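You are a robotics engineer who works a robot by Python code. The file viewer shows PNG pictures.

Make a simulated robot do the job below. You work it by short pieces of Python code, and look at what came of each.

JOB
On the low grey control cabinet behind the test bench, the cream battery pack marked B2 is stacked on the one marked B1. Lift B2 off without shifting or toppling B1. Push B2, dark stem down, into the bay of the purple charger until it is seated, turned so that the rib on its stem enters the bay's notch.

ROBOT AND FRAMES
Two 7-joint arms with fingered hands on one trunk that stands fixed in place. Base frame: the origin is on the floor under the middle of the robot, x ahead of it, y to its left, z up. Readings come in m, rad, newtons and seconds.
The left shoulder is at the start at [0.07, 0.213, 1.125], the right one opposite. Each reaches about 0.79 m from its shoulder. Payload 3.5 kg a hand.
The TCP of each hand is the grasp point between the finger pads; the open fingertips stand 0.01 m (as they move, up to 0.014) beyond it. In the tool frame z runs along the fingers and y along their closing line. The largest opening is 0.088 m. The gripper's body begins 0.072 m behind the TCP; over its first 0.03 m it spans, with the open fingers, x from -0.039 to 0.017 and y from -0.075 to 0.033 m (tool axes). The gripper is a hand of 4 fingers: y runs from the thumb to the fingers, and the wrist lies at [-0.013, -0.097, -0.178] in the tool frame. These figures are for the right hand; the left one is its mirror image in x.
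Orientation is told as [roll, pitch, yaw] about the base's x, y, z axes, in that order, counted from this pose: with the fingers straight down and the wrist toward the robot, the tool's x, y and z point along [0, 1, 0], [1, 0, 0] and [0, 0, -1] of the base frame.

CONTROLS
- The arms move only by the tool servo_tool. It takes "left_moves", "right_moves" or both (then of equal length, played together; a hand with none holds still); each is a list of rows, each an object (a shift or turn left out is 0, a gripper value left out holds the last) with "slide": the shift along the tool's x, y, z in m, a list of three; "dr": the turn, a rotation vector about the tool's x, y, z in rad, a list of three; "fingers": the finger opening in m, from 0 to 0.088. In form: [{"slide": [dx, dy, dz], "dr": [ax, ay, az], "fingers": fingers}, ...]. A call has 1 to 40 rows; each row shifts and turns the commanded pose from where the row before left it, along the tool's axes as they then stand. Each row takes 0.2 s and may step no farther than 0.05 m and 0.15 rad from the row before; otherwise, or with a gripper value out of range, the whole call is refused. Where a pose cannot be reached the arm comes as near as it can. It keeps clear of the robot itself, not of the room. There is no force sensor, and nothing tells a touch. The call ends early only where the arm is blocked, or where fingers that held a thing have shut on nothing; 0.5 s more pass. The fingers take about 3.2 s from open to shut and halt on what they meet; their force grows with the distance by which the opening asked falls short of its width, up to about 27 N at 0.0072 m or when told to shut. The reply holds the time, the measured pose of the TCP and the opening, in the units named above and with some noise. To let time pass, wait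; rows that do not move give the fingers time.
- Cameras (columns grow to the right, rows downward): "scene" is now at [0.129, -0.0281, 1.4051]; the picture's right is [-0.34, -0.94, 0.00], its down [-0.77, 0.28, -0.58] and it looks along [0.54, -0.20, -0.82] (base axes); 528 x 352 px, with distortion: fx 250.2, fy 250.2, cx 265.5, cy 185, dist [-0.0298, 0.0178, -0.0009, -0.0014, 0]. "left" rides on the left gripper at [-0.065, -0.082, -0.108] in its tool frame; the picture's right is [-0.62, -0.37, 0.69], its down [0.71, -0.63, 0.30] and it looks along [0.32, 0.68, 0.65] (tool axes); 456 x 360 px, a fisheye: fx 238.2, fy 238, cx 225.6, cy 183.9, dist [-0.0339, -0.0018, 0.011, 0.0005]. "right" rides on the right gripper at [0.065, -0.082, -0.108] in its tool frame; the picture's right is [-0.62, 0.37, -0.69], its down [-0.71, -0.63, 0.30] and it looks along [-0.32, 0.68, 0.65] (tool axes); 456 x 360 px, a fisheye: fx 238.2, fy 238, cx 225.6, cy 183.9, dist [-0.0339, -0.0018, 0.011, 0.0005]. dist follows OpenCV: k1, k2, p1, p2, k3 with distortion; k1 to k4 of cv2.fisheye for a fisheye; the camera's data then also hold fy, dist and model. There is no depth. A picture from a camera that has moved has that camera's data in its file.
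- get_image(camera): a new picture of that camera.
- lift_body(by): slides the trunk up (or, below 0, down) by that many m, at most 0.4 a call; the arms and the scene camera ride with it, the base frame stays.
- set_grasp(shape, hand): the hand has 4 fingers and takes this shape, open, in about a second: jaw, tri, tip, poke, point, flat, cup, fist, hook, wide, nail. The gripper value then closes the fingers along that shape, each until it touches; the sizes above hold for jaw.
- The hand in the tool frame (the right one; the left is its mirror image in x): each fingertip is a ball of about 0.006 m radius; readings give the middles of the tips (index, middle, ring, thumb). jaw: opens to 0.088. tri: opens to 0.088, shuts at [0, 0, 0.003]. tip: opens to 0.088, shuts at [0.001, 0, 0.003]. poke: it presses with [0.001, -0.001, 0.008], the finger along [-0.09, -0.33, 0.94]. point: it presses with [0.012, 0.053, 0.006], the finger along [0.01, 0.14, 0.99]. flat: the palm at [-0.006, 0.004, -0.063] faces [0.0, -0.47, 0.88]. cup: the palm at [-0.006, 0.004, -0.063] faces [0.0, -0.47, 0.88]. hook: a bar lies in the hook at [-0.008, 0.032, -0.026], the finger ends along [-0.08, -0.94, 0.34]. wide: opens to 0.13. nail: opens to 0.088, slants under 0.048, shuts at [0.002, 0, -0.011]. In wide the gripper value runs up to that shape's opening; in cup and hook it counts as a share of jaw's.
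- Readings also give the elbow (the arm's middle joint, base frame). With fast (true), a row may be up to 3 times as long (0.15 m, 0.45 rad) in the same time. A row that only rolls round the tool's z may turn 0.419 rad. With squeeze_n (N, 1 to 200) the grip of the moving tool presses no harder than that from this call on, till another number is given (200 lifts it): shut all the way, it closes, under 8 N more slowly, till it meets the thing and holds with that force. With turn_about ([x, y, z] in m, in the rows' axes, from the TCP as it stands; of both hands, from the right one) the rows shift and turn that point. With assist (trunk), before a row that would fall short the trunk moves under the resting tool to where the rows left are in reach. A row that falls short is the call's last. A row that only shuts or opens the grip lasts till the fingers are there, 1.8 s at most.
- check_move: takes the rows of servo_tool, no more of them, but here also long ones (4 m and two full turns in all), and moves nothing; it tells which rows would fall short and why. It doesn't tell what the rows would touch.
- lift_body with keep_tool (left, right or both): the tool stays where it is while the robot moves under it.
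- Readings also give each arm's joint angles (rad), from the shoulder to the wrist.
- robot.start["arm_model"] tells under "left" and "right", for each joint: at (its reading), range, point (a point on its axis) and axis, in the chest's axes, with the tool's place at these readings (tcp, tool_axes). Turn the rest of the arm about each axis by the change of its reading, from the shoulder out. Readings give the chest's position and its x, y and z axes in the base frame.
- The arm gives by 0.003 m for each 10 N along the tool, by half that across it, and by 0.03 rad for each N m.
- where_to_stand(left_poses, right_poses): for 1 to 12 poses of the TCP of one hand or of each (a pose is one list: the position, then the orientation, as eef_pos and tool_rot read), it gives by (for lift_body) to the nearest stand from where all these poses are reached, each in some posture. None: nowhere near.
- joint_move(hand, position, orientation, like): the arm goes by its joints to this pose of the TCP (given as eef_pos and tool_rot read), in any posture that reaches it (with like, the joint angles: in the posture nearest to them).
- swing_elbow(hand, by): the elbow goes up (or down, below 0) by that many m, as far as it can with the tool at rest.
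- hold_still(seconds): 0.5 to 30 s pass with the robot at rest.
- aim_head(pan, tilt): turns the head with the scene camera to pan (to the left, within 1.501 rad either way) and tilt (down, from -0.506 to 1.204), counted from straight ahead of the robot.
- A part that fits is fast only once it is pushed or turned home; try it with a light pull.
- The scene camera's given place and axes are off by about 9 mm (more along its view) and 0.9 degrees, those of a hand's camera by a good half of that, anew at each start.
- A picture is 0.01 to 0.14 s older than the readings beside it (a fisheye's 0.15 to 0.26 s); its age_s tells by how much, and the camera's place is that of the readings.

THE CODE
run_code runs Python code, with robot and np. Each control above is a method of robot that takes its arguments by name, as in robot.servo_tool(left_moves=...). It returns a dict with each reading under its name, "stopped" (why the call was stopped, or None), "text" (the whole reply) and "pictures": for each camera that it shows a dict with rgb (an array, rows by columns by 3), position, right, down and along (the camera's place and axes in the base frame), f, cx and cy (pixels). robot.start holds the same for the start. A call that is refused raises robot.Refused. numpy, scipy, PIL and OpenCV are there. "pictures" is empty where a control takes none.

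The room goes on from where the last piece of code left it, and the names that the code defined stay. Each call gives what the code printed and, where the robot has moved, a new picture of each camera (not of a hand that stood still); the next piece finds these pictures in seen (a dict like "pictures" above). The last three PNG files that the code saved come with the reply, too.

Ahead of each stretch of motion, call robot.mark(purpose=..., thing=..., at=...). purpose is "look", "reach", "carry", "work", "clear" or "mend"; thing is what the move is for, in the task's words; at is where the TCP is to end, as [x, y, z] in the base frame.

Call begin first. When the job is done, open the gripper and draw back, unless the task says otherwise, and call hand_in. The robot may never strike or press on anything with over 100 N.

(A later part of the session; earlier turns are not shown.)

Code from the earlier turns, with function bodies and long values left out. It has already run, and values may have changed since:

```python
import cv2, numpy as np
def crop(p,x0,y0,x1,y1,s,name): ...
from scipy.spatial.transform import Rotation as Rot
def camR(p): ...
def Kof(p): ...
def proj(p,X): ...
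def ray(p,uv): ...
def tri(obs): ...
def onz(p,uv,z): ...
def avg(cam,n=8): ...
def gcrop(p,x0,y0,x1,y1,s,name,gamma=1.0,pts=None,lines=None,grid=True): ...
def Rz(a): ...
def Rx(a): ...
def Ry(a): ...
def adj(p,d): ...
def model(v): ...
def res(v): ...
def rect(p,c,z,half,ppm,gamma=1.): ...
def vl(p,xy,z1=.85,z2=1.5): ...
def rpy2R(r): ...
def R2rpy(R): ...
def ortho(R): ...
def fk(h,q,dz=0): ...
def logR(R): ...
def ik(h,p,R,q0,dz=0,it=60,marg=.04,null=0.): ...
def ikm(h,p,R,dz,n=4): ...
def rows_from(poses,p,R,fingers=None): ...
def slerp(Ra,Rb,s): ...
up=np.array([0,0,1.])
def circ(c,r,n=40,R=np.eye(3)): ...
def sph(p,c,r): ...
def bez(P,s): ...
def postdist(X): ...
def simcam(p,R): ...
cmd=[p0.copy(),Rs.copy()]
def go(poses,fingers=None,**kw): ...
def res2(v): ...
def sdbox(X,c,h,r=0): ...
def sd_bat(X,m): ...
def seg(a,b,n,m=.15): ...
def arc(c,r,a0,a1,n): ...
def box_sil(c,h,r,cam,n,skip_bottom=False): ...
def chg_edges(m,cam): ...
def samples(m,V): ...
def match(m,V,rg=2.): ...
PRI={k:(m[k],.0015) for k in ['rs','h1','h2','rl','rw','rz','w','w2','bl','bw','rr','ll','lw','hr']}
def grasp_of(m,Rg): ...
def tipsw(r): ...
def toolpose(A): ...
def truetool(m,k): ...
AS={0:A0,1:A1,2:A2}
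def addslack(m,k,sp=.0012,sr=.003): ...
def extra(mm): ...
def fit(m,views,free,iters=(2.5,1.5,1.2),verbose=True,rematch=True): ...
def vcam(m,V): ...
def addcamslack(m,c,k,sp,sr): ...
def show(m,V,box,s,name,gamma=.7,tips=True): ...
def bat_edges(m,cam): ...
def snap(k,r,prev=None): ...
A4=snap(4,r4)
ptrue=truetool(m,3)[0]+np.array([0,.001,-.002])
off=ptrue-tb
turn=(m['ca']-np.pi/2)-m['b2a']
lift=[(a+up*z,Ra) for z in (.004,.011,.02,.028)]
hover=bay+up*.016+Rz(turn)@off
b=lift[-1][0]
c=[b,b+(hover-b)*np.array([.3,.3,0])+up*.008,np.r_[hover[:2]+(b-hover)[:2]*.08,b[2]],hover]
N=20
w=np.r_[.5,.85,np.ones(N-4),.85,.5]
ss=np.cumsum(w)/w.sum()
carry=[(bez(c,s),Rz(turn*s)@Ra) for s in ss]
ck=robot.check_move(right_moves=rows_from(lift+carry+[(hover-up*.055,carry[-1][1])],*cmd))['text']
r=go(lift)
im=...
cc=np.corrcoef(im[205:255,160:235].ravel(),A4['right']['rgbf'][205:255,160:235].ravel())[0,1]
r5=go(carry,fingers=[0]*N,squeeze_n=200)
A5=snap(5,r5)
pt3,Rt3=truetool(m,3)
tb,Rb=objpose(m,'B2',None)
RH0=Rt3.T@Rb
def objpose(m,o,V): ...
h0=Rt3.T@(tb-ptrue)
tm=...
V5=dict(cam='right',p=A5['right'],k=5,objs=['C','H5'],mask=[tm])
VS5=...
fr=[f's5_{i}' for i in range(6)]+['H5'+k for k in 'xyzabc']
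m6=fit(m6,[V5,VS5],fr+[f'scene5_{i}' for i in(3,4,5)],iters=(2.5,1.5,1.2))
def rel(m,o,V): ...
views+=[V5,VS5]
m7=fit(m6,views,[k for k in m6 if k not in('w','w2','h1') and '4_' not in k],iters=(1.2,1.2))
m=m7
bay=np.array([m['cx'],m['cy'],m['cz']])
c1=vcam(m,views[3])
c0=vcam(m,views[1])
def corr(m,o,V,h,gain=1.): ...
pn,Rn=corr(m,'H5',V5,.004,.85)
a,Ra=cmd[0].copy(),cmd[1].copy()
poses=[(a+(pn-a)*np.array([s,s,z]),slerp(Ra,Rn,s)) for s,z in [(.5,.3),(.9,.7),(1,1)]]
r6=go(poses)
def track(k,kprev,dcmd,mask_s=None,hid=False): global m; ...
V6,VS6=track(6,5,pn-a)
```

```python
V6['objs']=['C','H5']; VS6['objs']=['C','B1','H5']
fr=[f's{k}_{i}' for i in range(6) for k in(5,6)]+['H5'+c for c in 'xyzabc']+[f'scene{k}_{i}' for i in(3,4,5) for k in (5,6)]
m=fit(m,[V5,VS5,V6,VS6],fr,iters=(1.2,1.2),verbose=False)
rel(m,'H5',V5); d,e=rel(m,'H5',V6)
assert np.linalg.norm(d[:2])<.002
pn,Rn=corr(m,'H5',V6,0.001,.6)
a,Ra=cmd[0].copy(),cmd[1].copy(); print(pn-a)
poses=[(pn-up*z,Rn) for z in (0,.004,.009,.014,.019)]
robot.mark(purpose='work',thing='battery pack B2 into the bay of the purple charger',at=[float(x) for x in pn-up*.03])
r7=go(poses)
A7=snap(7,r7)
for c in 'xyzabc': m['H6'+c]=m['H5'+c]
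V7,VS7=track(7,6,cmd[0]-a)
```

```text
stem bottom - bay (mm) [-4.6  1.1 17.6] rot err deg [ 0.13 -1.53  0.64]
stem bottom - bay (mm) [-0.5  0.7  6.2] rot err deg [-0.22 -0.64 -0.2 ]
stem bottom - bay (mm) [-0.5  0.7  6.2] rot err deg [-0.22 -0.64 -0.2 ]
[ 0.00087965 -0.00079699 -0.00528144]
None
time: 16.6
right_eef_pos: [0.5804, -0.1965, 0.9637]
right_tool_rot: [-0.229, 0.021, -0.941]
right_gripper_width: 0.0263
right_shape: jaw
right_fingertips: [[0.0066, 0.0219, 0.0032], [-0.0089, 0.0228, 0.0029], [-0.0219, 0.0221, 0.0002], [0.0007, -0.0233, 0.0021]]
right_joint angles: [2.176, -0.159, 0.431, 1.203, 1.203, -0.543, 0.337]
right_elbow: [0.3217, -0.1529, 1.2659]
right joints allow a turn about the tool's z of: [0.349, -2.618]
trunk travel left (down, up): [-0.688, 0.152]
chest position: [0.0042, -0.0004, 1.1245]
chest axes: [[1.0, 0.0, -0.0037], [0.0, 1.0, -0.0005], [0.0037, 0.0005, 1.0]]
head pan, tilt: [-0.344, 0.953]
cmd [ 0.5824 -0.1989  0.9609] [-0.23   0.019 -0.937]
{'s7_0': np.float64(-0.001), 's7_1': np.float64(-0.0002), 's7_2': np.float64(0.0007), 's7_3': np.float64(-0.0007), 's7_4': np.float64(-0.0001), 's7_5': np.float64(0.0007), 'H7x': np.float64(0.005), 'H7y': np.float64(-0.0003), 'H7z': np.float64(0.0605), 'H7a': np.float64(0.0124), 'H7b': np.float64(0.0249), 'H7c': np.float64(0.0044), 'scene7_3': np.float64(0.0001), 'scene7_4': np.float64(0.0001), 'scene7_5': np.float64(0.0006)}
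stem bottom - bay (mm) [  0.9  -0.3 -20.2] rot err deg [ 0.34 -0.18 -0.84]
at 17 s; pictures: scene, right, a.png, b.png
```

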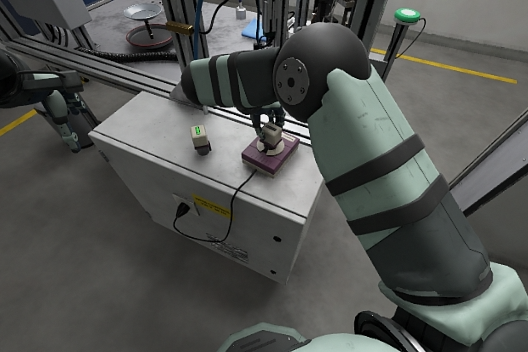

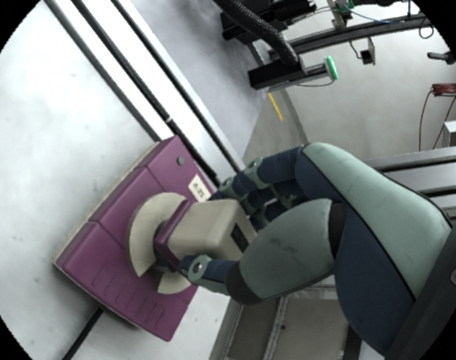

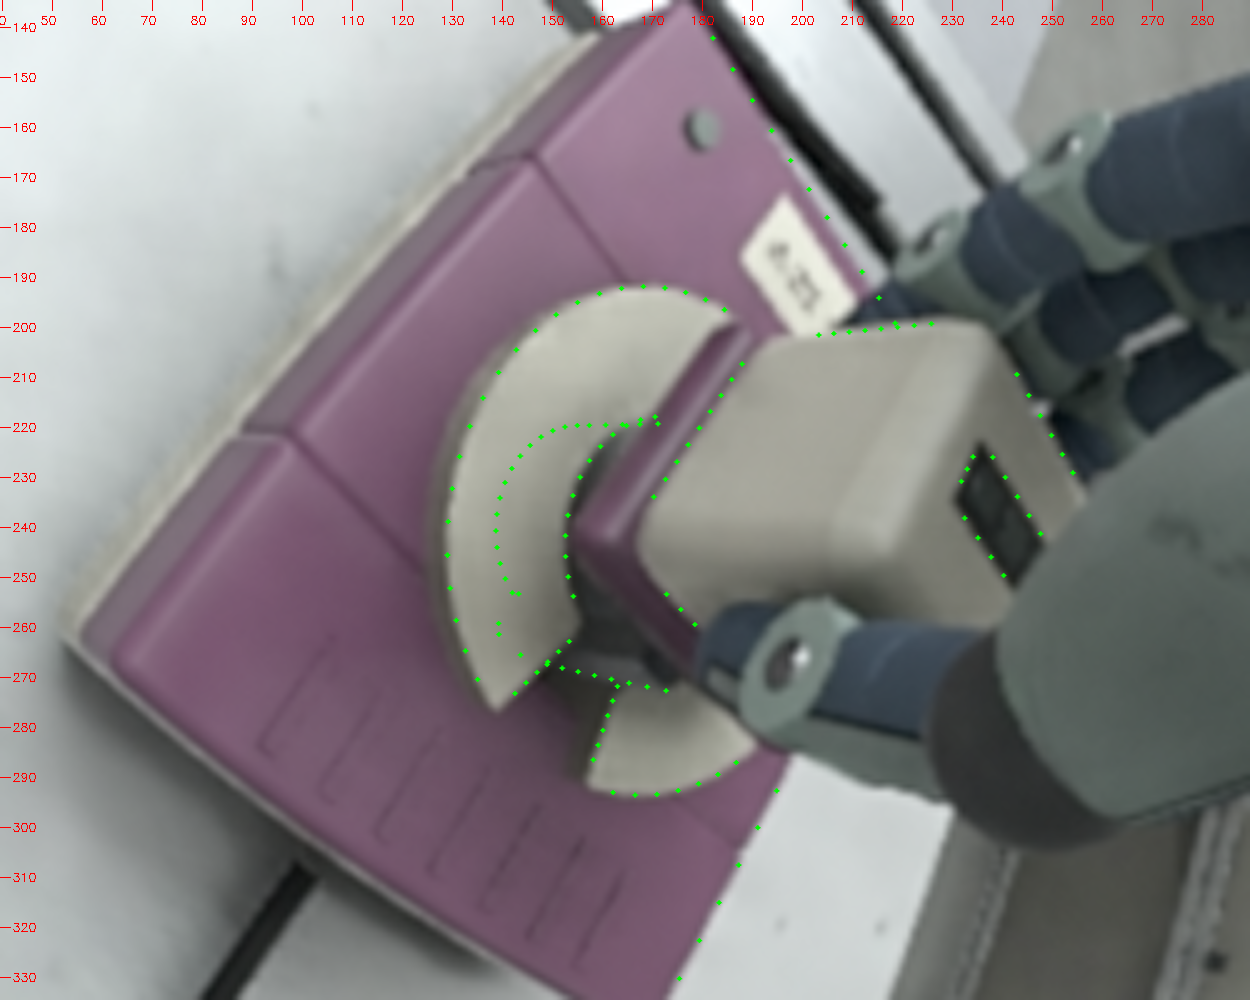

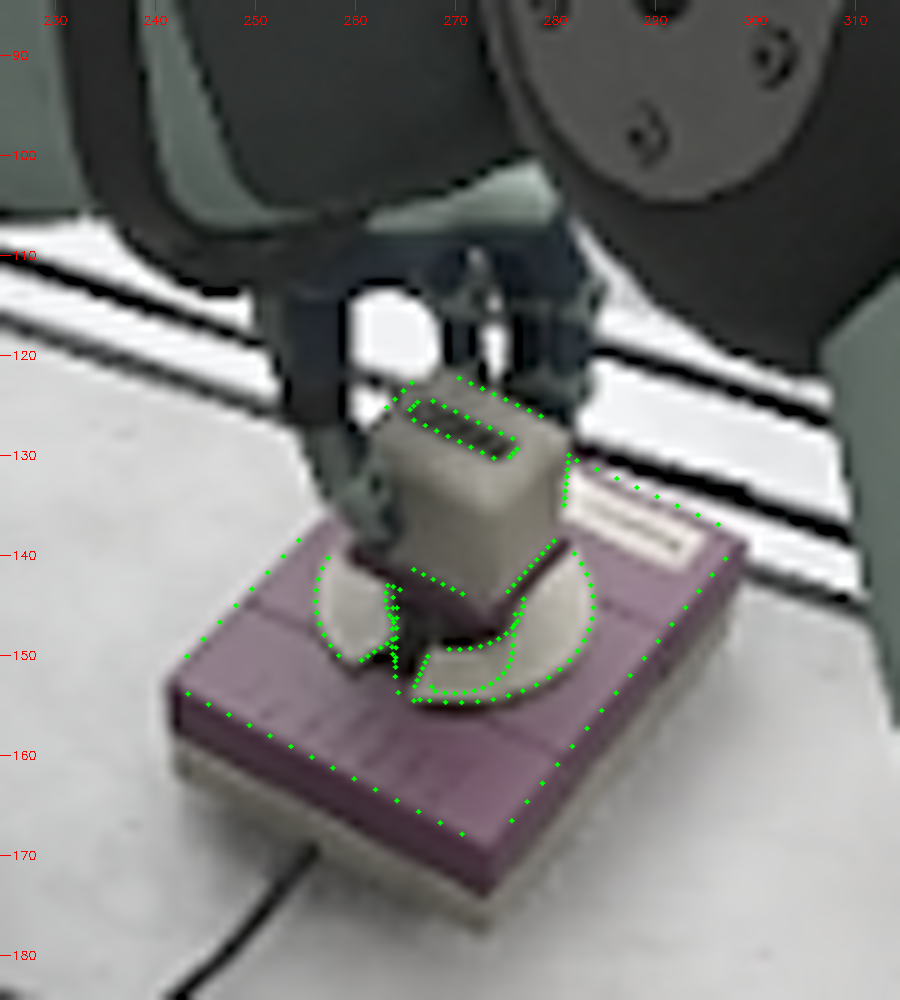

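```python
_match=match
def match(m,V,rg=2.):
    _match(m,V,rg)
    if any(o.startswith('H') for o in V['objs']):
        c,X,T,_=samples(m,V); b=np.array([m['cx'],m['cy'],m['cz']])
        low=(X[:,2]<b[2]-.0005)&(np.linalg.norm((X-b)[:,:2],axis=1)<.03)
        ok,q,n,w=V['m']; V['m']=(ok&~low,q,n,w); V['vis']&=~low
a=cmd[0].copy()
poses=[(a-up*z+np.array([-.0005,0,0]),cmd[1]) for z in (.004,.007,.0095,.0115,.013,.013)]
robot.mark(purpose='work',thing='battery pack B2 into the bay of the purple charger',at=[float(x) for x in poses[-1][0]])
r8=go(poses)
A8=snap(8,r8)
V8,VS8=track(8,7,toolpose(A8)[0]-toolpose(A7)[0])
print(toolpose(A8)[0]-toolpose(A7)[0],truetool(m,8)[0]-truetool(m,7)[0])
```

```text
None
time: 17.9
right_eef_pos: [0.5796, -0.1965, 0.9544]
right_tool_rot: [-0.224, 0.014, -0.943]
right_gripper_width: 0.0264
right_shape: jaw
right_fingertips: [[0.0066, 0.0219, 0.0032], [-0.0089, 0.0228, 0.0029], [-0.0219, 0.0221, 0.0002], [0.0007, -0.0233, 0.0021]]
right_joint angles: [2.157, -0.157, 0.431, 1.203, 1.196, -0.524, 0.354]
right_elbow: [0.3253, -0.1554, 1.2649]
right joints allow a turn about the tool's z of: [0.349, -2.618]
trunk travel left (down, up): [-0.688, 0.152]
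chest position: [0.0028, 0.0007, 1.1245]
chest axes: [[1.0, 0.0, -0.0021], [0.0, 1.0, -0.001], [0.0021, 0.001, 1.0]]
head pan, tilt: [-0.344, 0.953]
cmd [ 0.5819 -0.1989  0.9479] [-0.23   0.019 -0.937]
{'s8_0': np.float64(-0.0015), 's8_1': np.float64(0.0003), 's8_2': np.float64(0.0004), 's8_3': np.float64(0.0006), 's8_4': np.float64(0.001), 's8_5': np.float64(0.0007), 'H8x': np.float64(0.0043), 'H8y': np.float64(0.0004), 'H8z': np.float64(0.0601), 'H8a': np.float64(0.0261), 'H8b': np.float64(0.0087), 'H8c': np.float64(-0.016), 'scene8_3': np.float64(-0.0), 'scene8_4': np.float64(-0.0), 'scene8_5': np.float64(0.0005)}
stem bottom - bay (mm) [  0.5  -1.7 -27.8] rot err deg [-0.88 -0.1  -2.04]
[-8.52295089e-05 -9.48842398e-04 -7.89130285e-03] [-0.00054735 -0.00041776 -0.00817768]
at 18 s; pictures: scene, right, a.png, b.png
```

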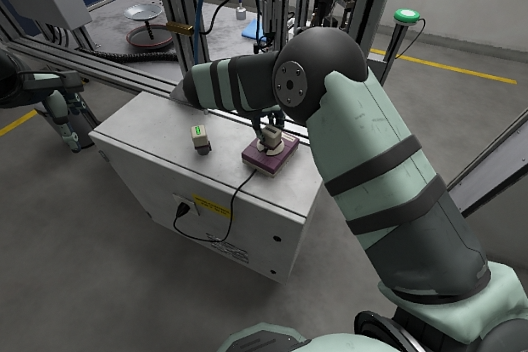

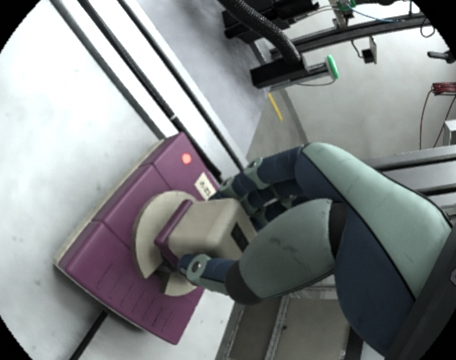

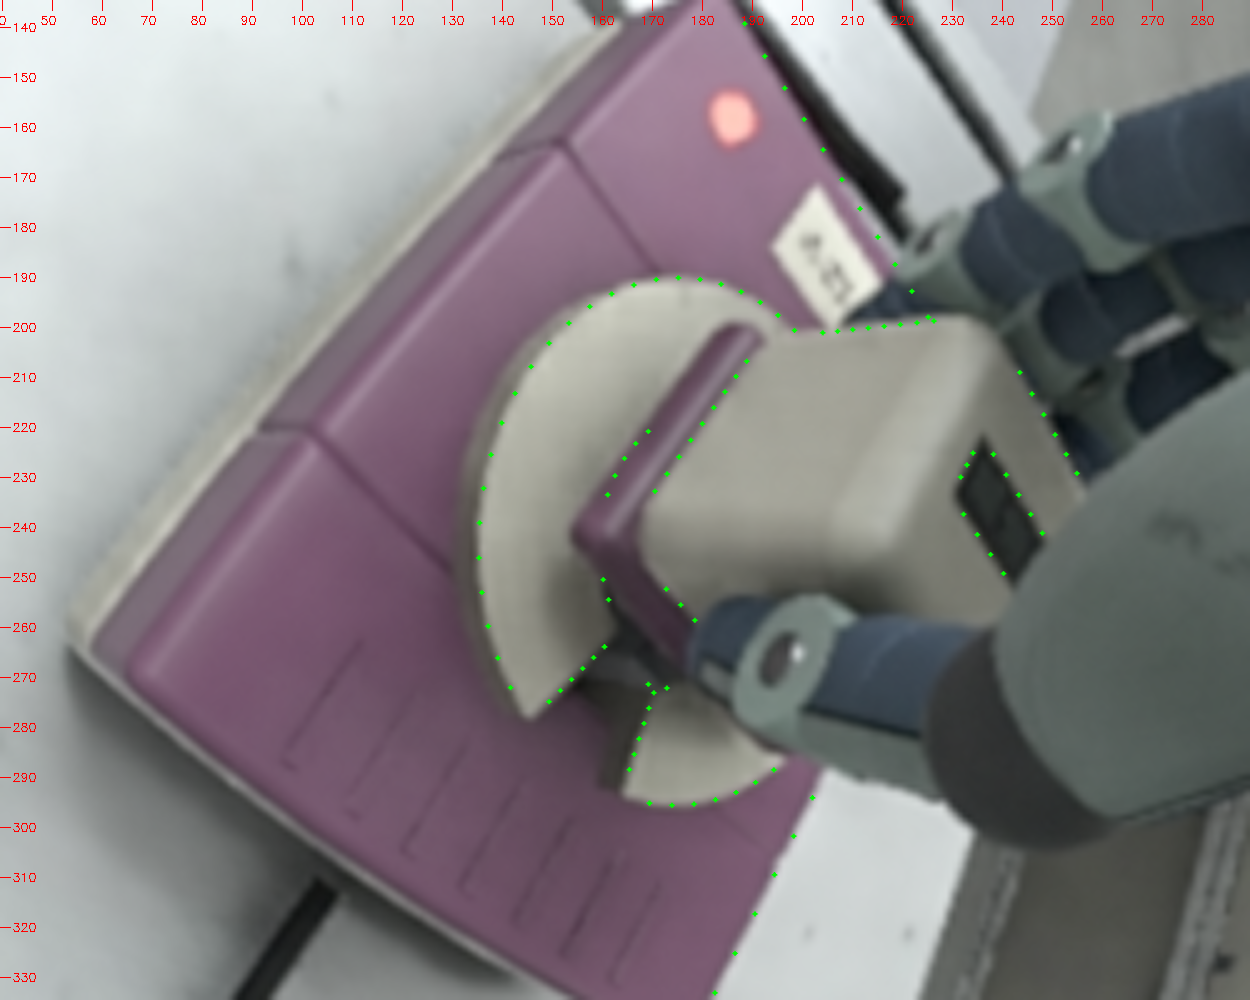

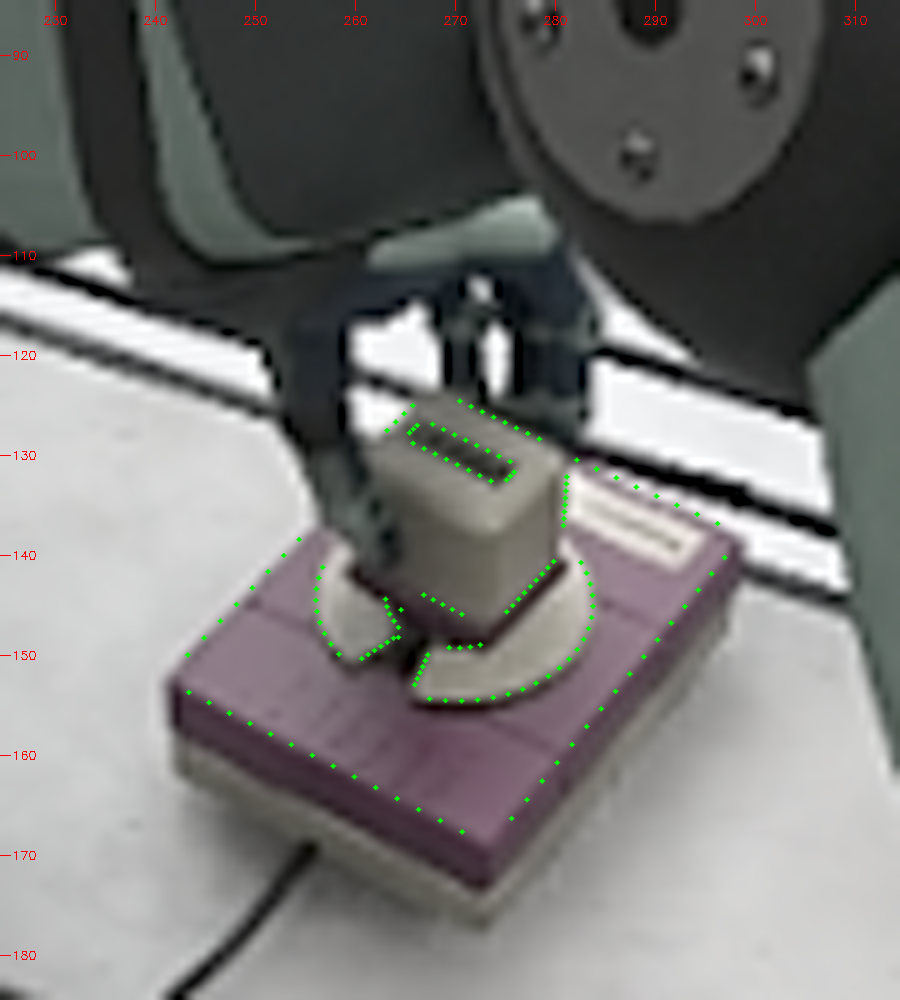

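```python
a=cmd[0].copy()
poses=[(a+up*z,cmd[1]) for z in (.003,.0055,.007)]
robot.mark(purpose='work',thing='battery pack B2, light pull to check it is seated',at=[float(x) for x in poses[-1][0]])
r9=go(poses)
A9=snap(9,r9)
V9,VS9=track(9,8,np.zeros(3))
print(toolpose(A9)[0]-toolpose(A8)[0],truetool(m,9)[0]-truetool(m,8)[0])
```

```text
None
time: 18.7
right_eef_pos: [0.5795, -0.1971, 0.9557]
right_tool_rot: [-0.227, 0.018, -0.94]
right_gripper_width: 0.0264
right_shape: jaw
right_fingertips: [[0.0066, 0.0219, 0.0032], [-0.0089, 0.0228, 0.0029], [-0.0219, 0.0221, 0.0002], [0.0007, -0.0233, 0.0021]]
right_joint angles: [2.164, -0.157, 0.431, 1.206, 1.197, -0.531, 0.349]
right_elbow: [0.3262, -0.1547, 1.2657]
right joints allow a turn about the tool's z of: [0.349, -2.618]
trunk travel left (down, up): [-0.688, 0.152]
chest position: [0.0033, 0.0015, 1.1244]
chest axes: [[1.0, 0.0, -0.0031], [0.0, 1.0, -0.0006], [0.0031, 0.0006, 1.0]]
head pan, tilt: [-0.344, 0.953]
cmd [ 0.5819 -0.1989  0.9549] [-0.23   0.019 -0.937]
{'s9_0': np.float64(-0.001), 's9_1': np.float64(-0.0014), 's9_2': np.float64(-0.0005), 's9_3': np.float64(-0.0003), 's9_4': np.float64(-0.0009), 's9_5': np.float64(0.0011), 'H9x': np.float64(0.0043), 'H9y': np.float64(0.0004), 'H9z': np.float64(0.0604), 'H9a': np.float64(0.0282), 'H9b': np.float64(0.0116), 'H9c': np.float64(-0.0235), 'scene9_3': np.float64(-0.0), 'scene9_4': np.float64(-0.0001), 'scene9_5': np.float64(0.001)}
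stem bottom - bay (mm) [  0.1  -1.3 -27.3] rot err deg [-0.75 -0.05 -2.42]
[-0.00060306  0.00200766  0.00183869] [-0.00014312  0.00023672  0.00085914]
at 19 s; pictures: scene, a.png, b.png
```

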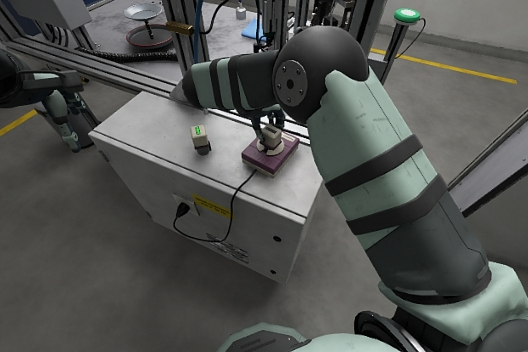

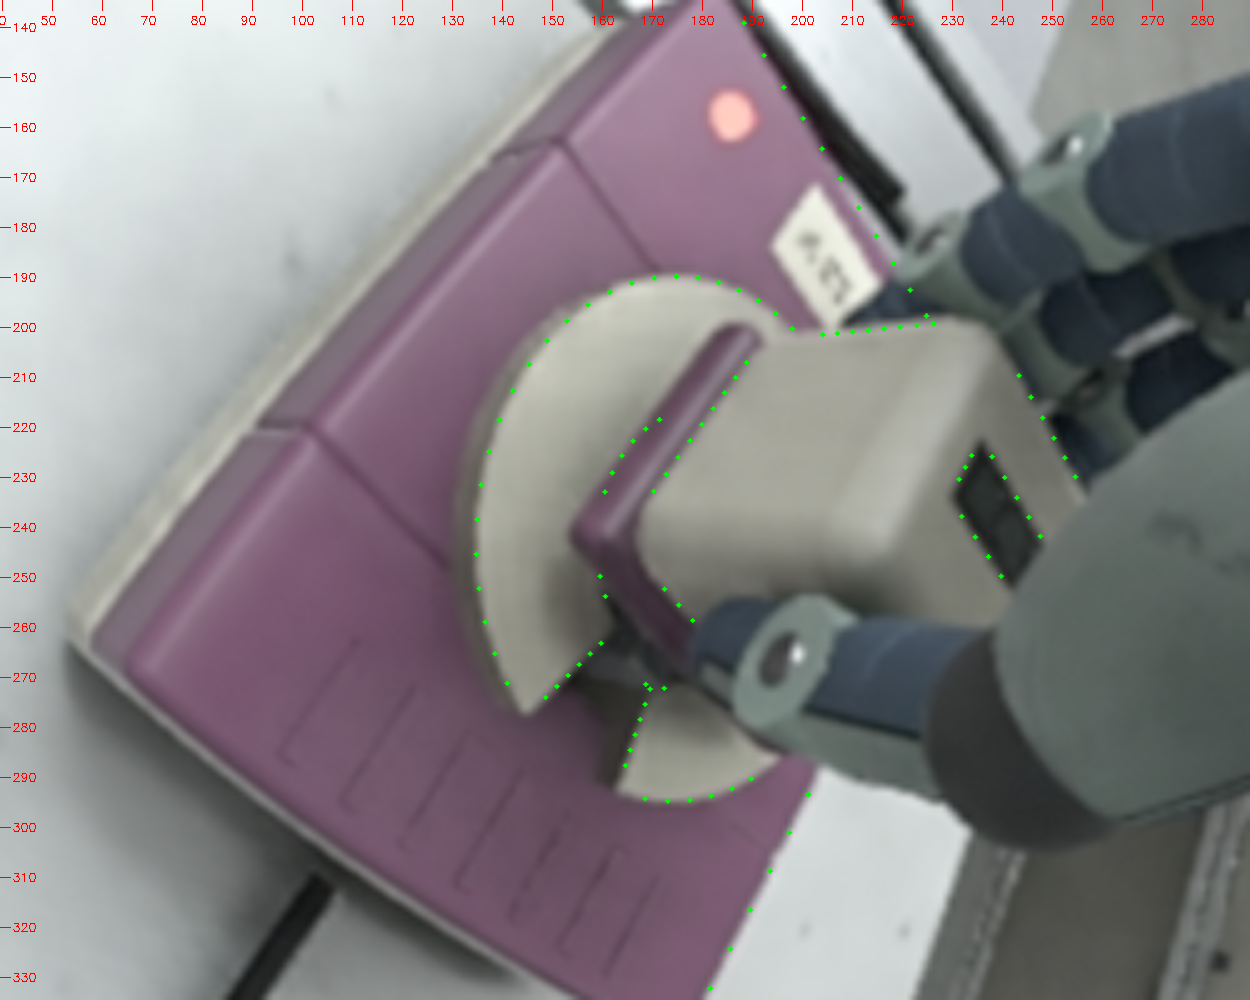

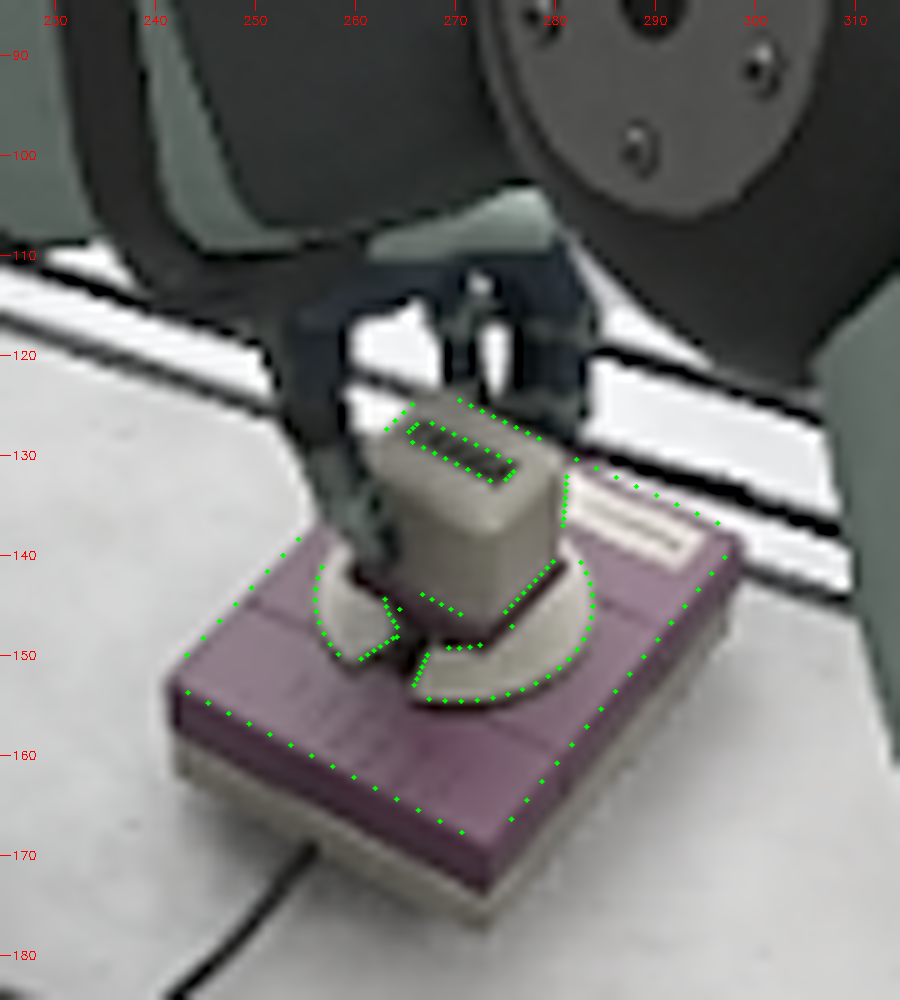

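```python
a=cmd[0]-up*.0015; Ra=cmd[1].copy()
back=np.array([-.05,-.005,0])
poses=[(a,Ra),(a,Ra)]+[(a+up*z+back*s,Ra) for z,s in [(.01,0),(.028,0),(.052,.08),(.078,.35),(.1,.72),(.11,1)]]
fg=[.036,.07]+[.07,.074,.08,.085,.088,.088]
ck=robot.check_move(right_moves=rows_from(poses,*cmd,fg))['text']; print(ck); assert ck.startswith('every')
robot.mark(purpose='clear',thing='battery pack B2',at=[float(x) for x in poses[-1][0]])
r10=go(poses,fingers=fg)
A10=snap(10,r10)
gcrop(A10['right'],30,130,220,300,6,'a.png',.7)
VS10=dict(cam='scene',p=A10['scene'],k=10,objs=['C','B1']); VL10=dict(cam='left',p=A10['left'],k=10,objs=['C','B1'])
mm=fit(m,[VS10,VL10],['b1x','b1y','b1a']+[f'{c}10_{i}' for c in('scene','left') for i in(3,4,5)],iters=(2.5,1.5,1.2),verbose=False)
print('B1 change',[round(mm[k]-m[k],4) for k in('b1x','b1y','b1a')])
gcrop(A10['scene'],180,95,315,185,8,'b.png',.7)
```

```text
every row is in reach
right fingertips at the last pose, as now bent (base frame): [[0.547, -0.217, 1.06], [0.535, -0.226, 1.063], [0.525, -0.233, 1.069], [0.516, -0.184, 1.063]]
None
time: 21.9
right_eef_pos: [0.5293, -0.203, 1.0635]
right_tool_rot: [-0.226, 0.02, -0.941]
right_gripper_width: 0.086
right_shape: jaw
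right_fingertips: [[0.0051, 0.0489, 0.0016], [-0.0093, 0.0499, 0.0043], [-0.0232, 0.0516, 0.0012], [0.0003, -0.0495, 0.0007]]
right_joint angles: [2.52, -0.14, 0.436, 1.447, 1.204, -0.693, 0.312]
right_elbow: [0.2603, -0.1604, 1.3462]
right joints allow a turn about the tool's z of: [0.175, -2.618]
trunk travel left (down, up): [-0.688, 0.152]
chest position: [0.0044, 0.0001, 1.1238]
chest axes: [[1.0, 0.0, -0.0036], [0.0, 1.0, -0.0005], [0.0036, 0.0005, 1.0]]
head pan, tilt: [-0.344, 0.953]
cmd [ 0.5319 -0.2039  1.0634] [-0.23   0.019 -0.937]
B1 change [np.float64(0.0001), np.float64(-0.0001), np.float64(0.0012)]
at 22 s; pictures: scene, right, a.png, b.png
```

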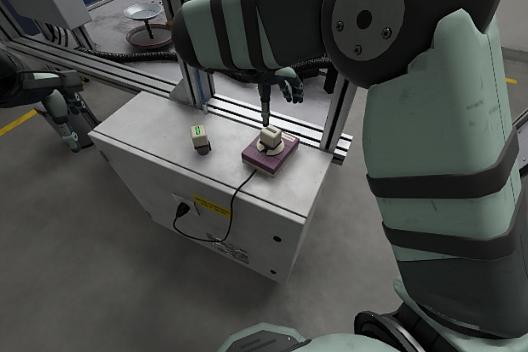

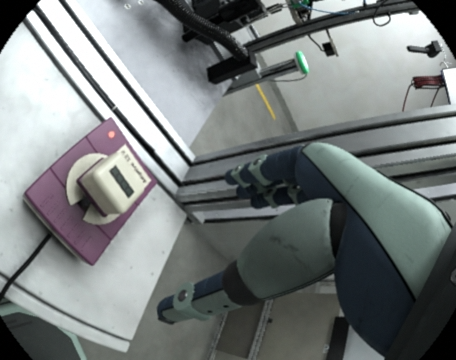

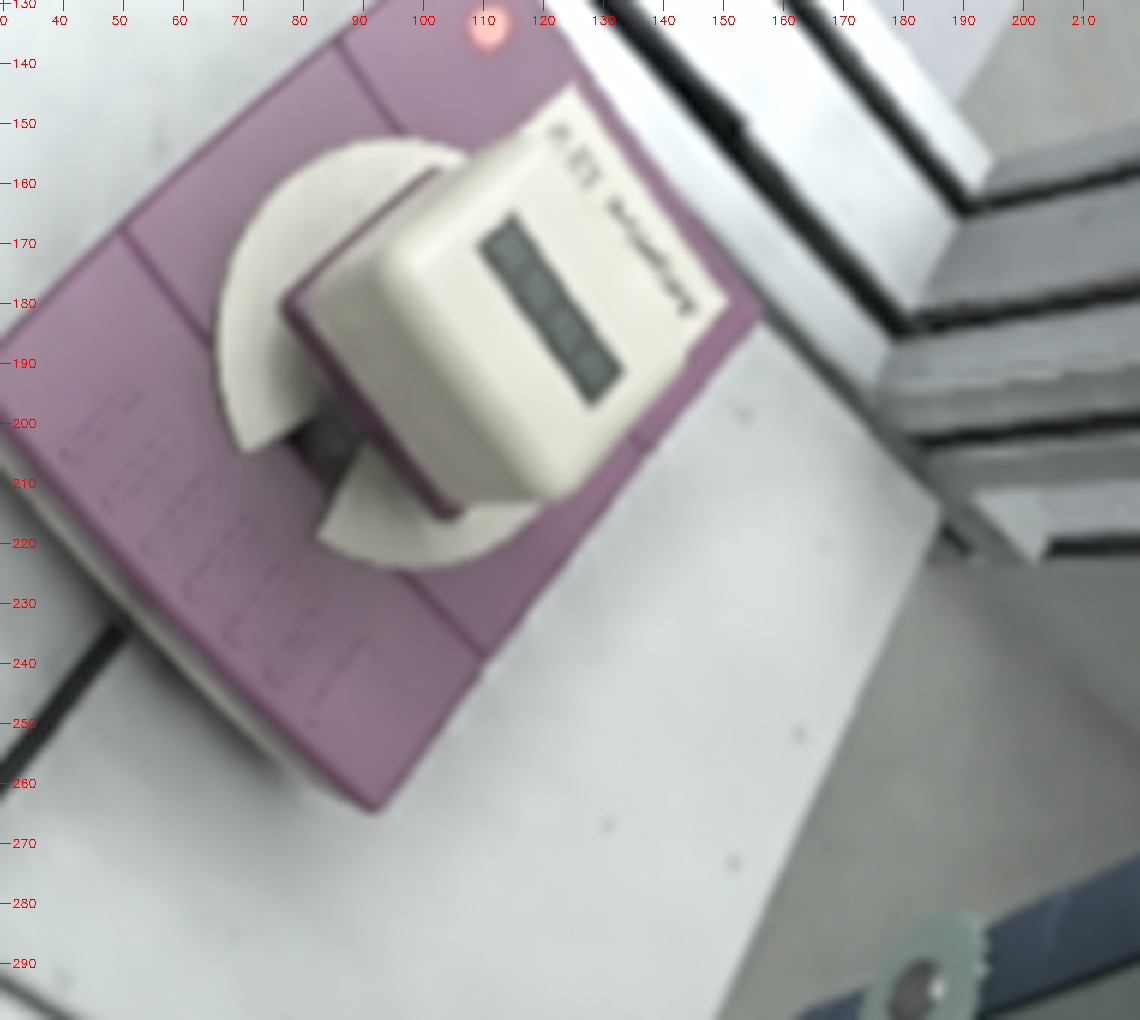

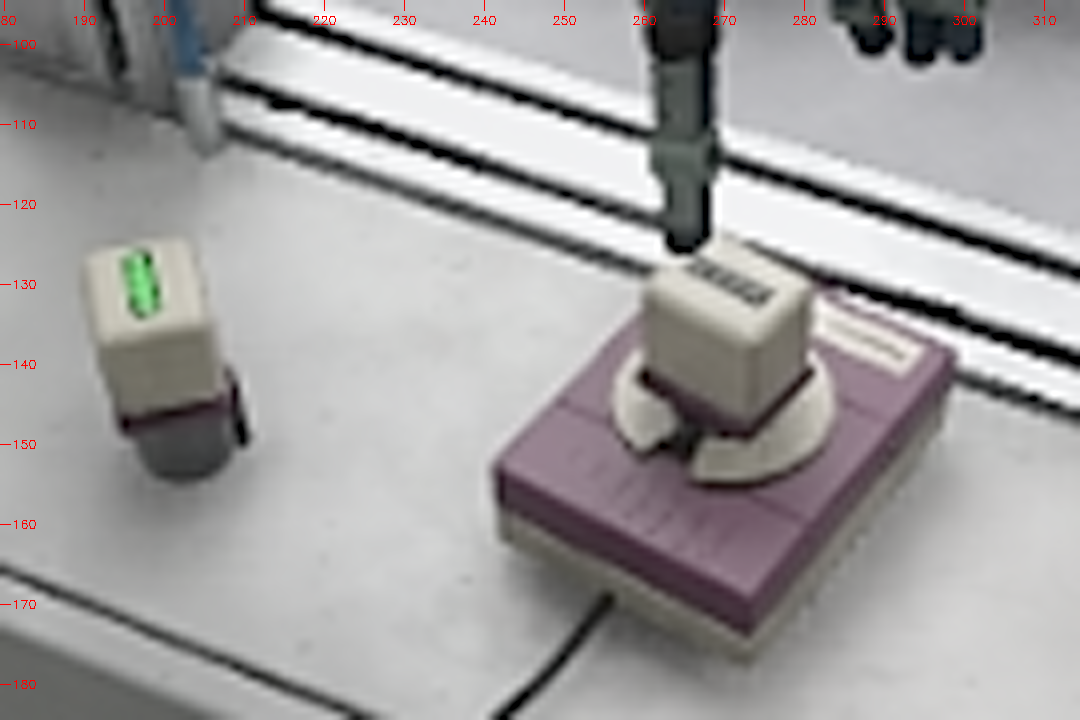

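Request:
hand_in()

```text
Handed in.
```

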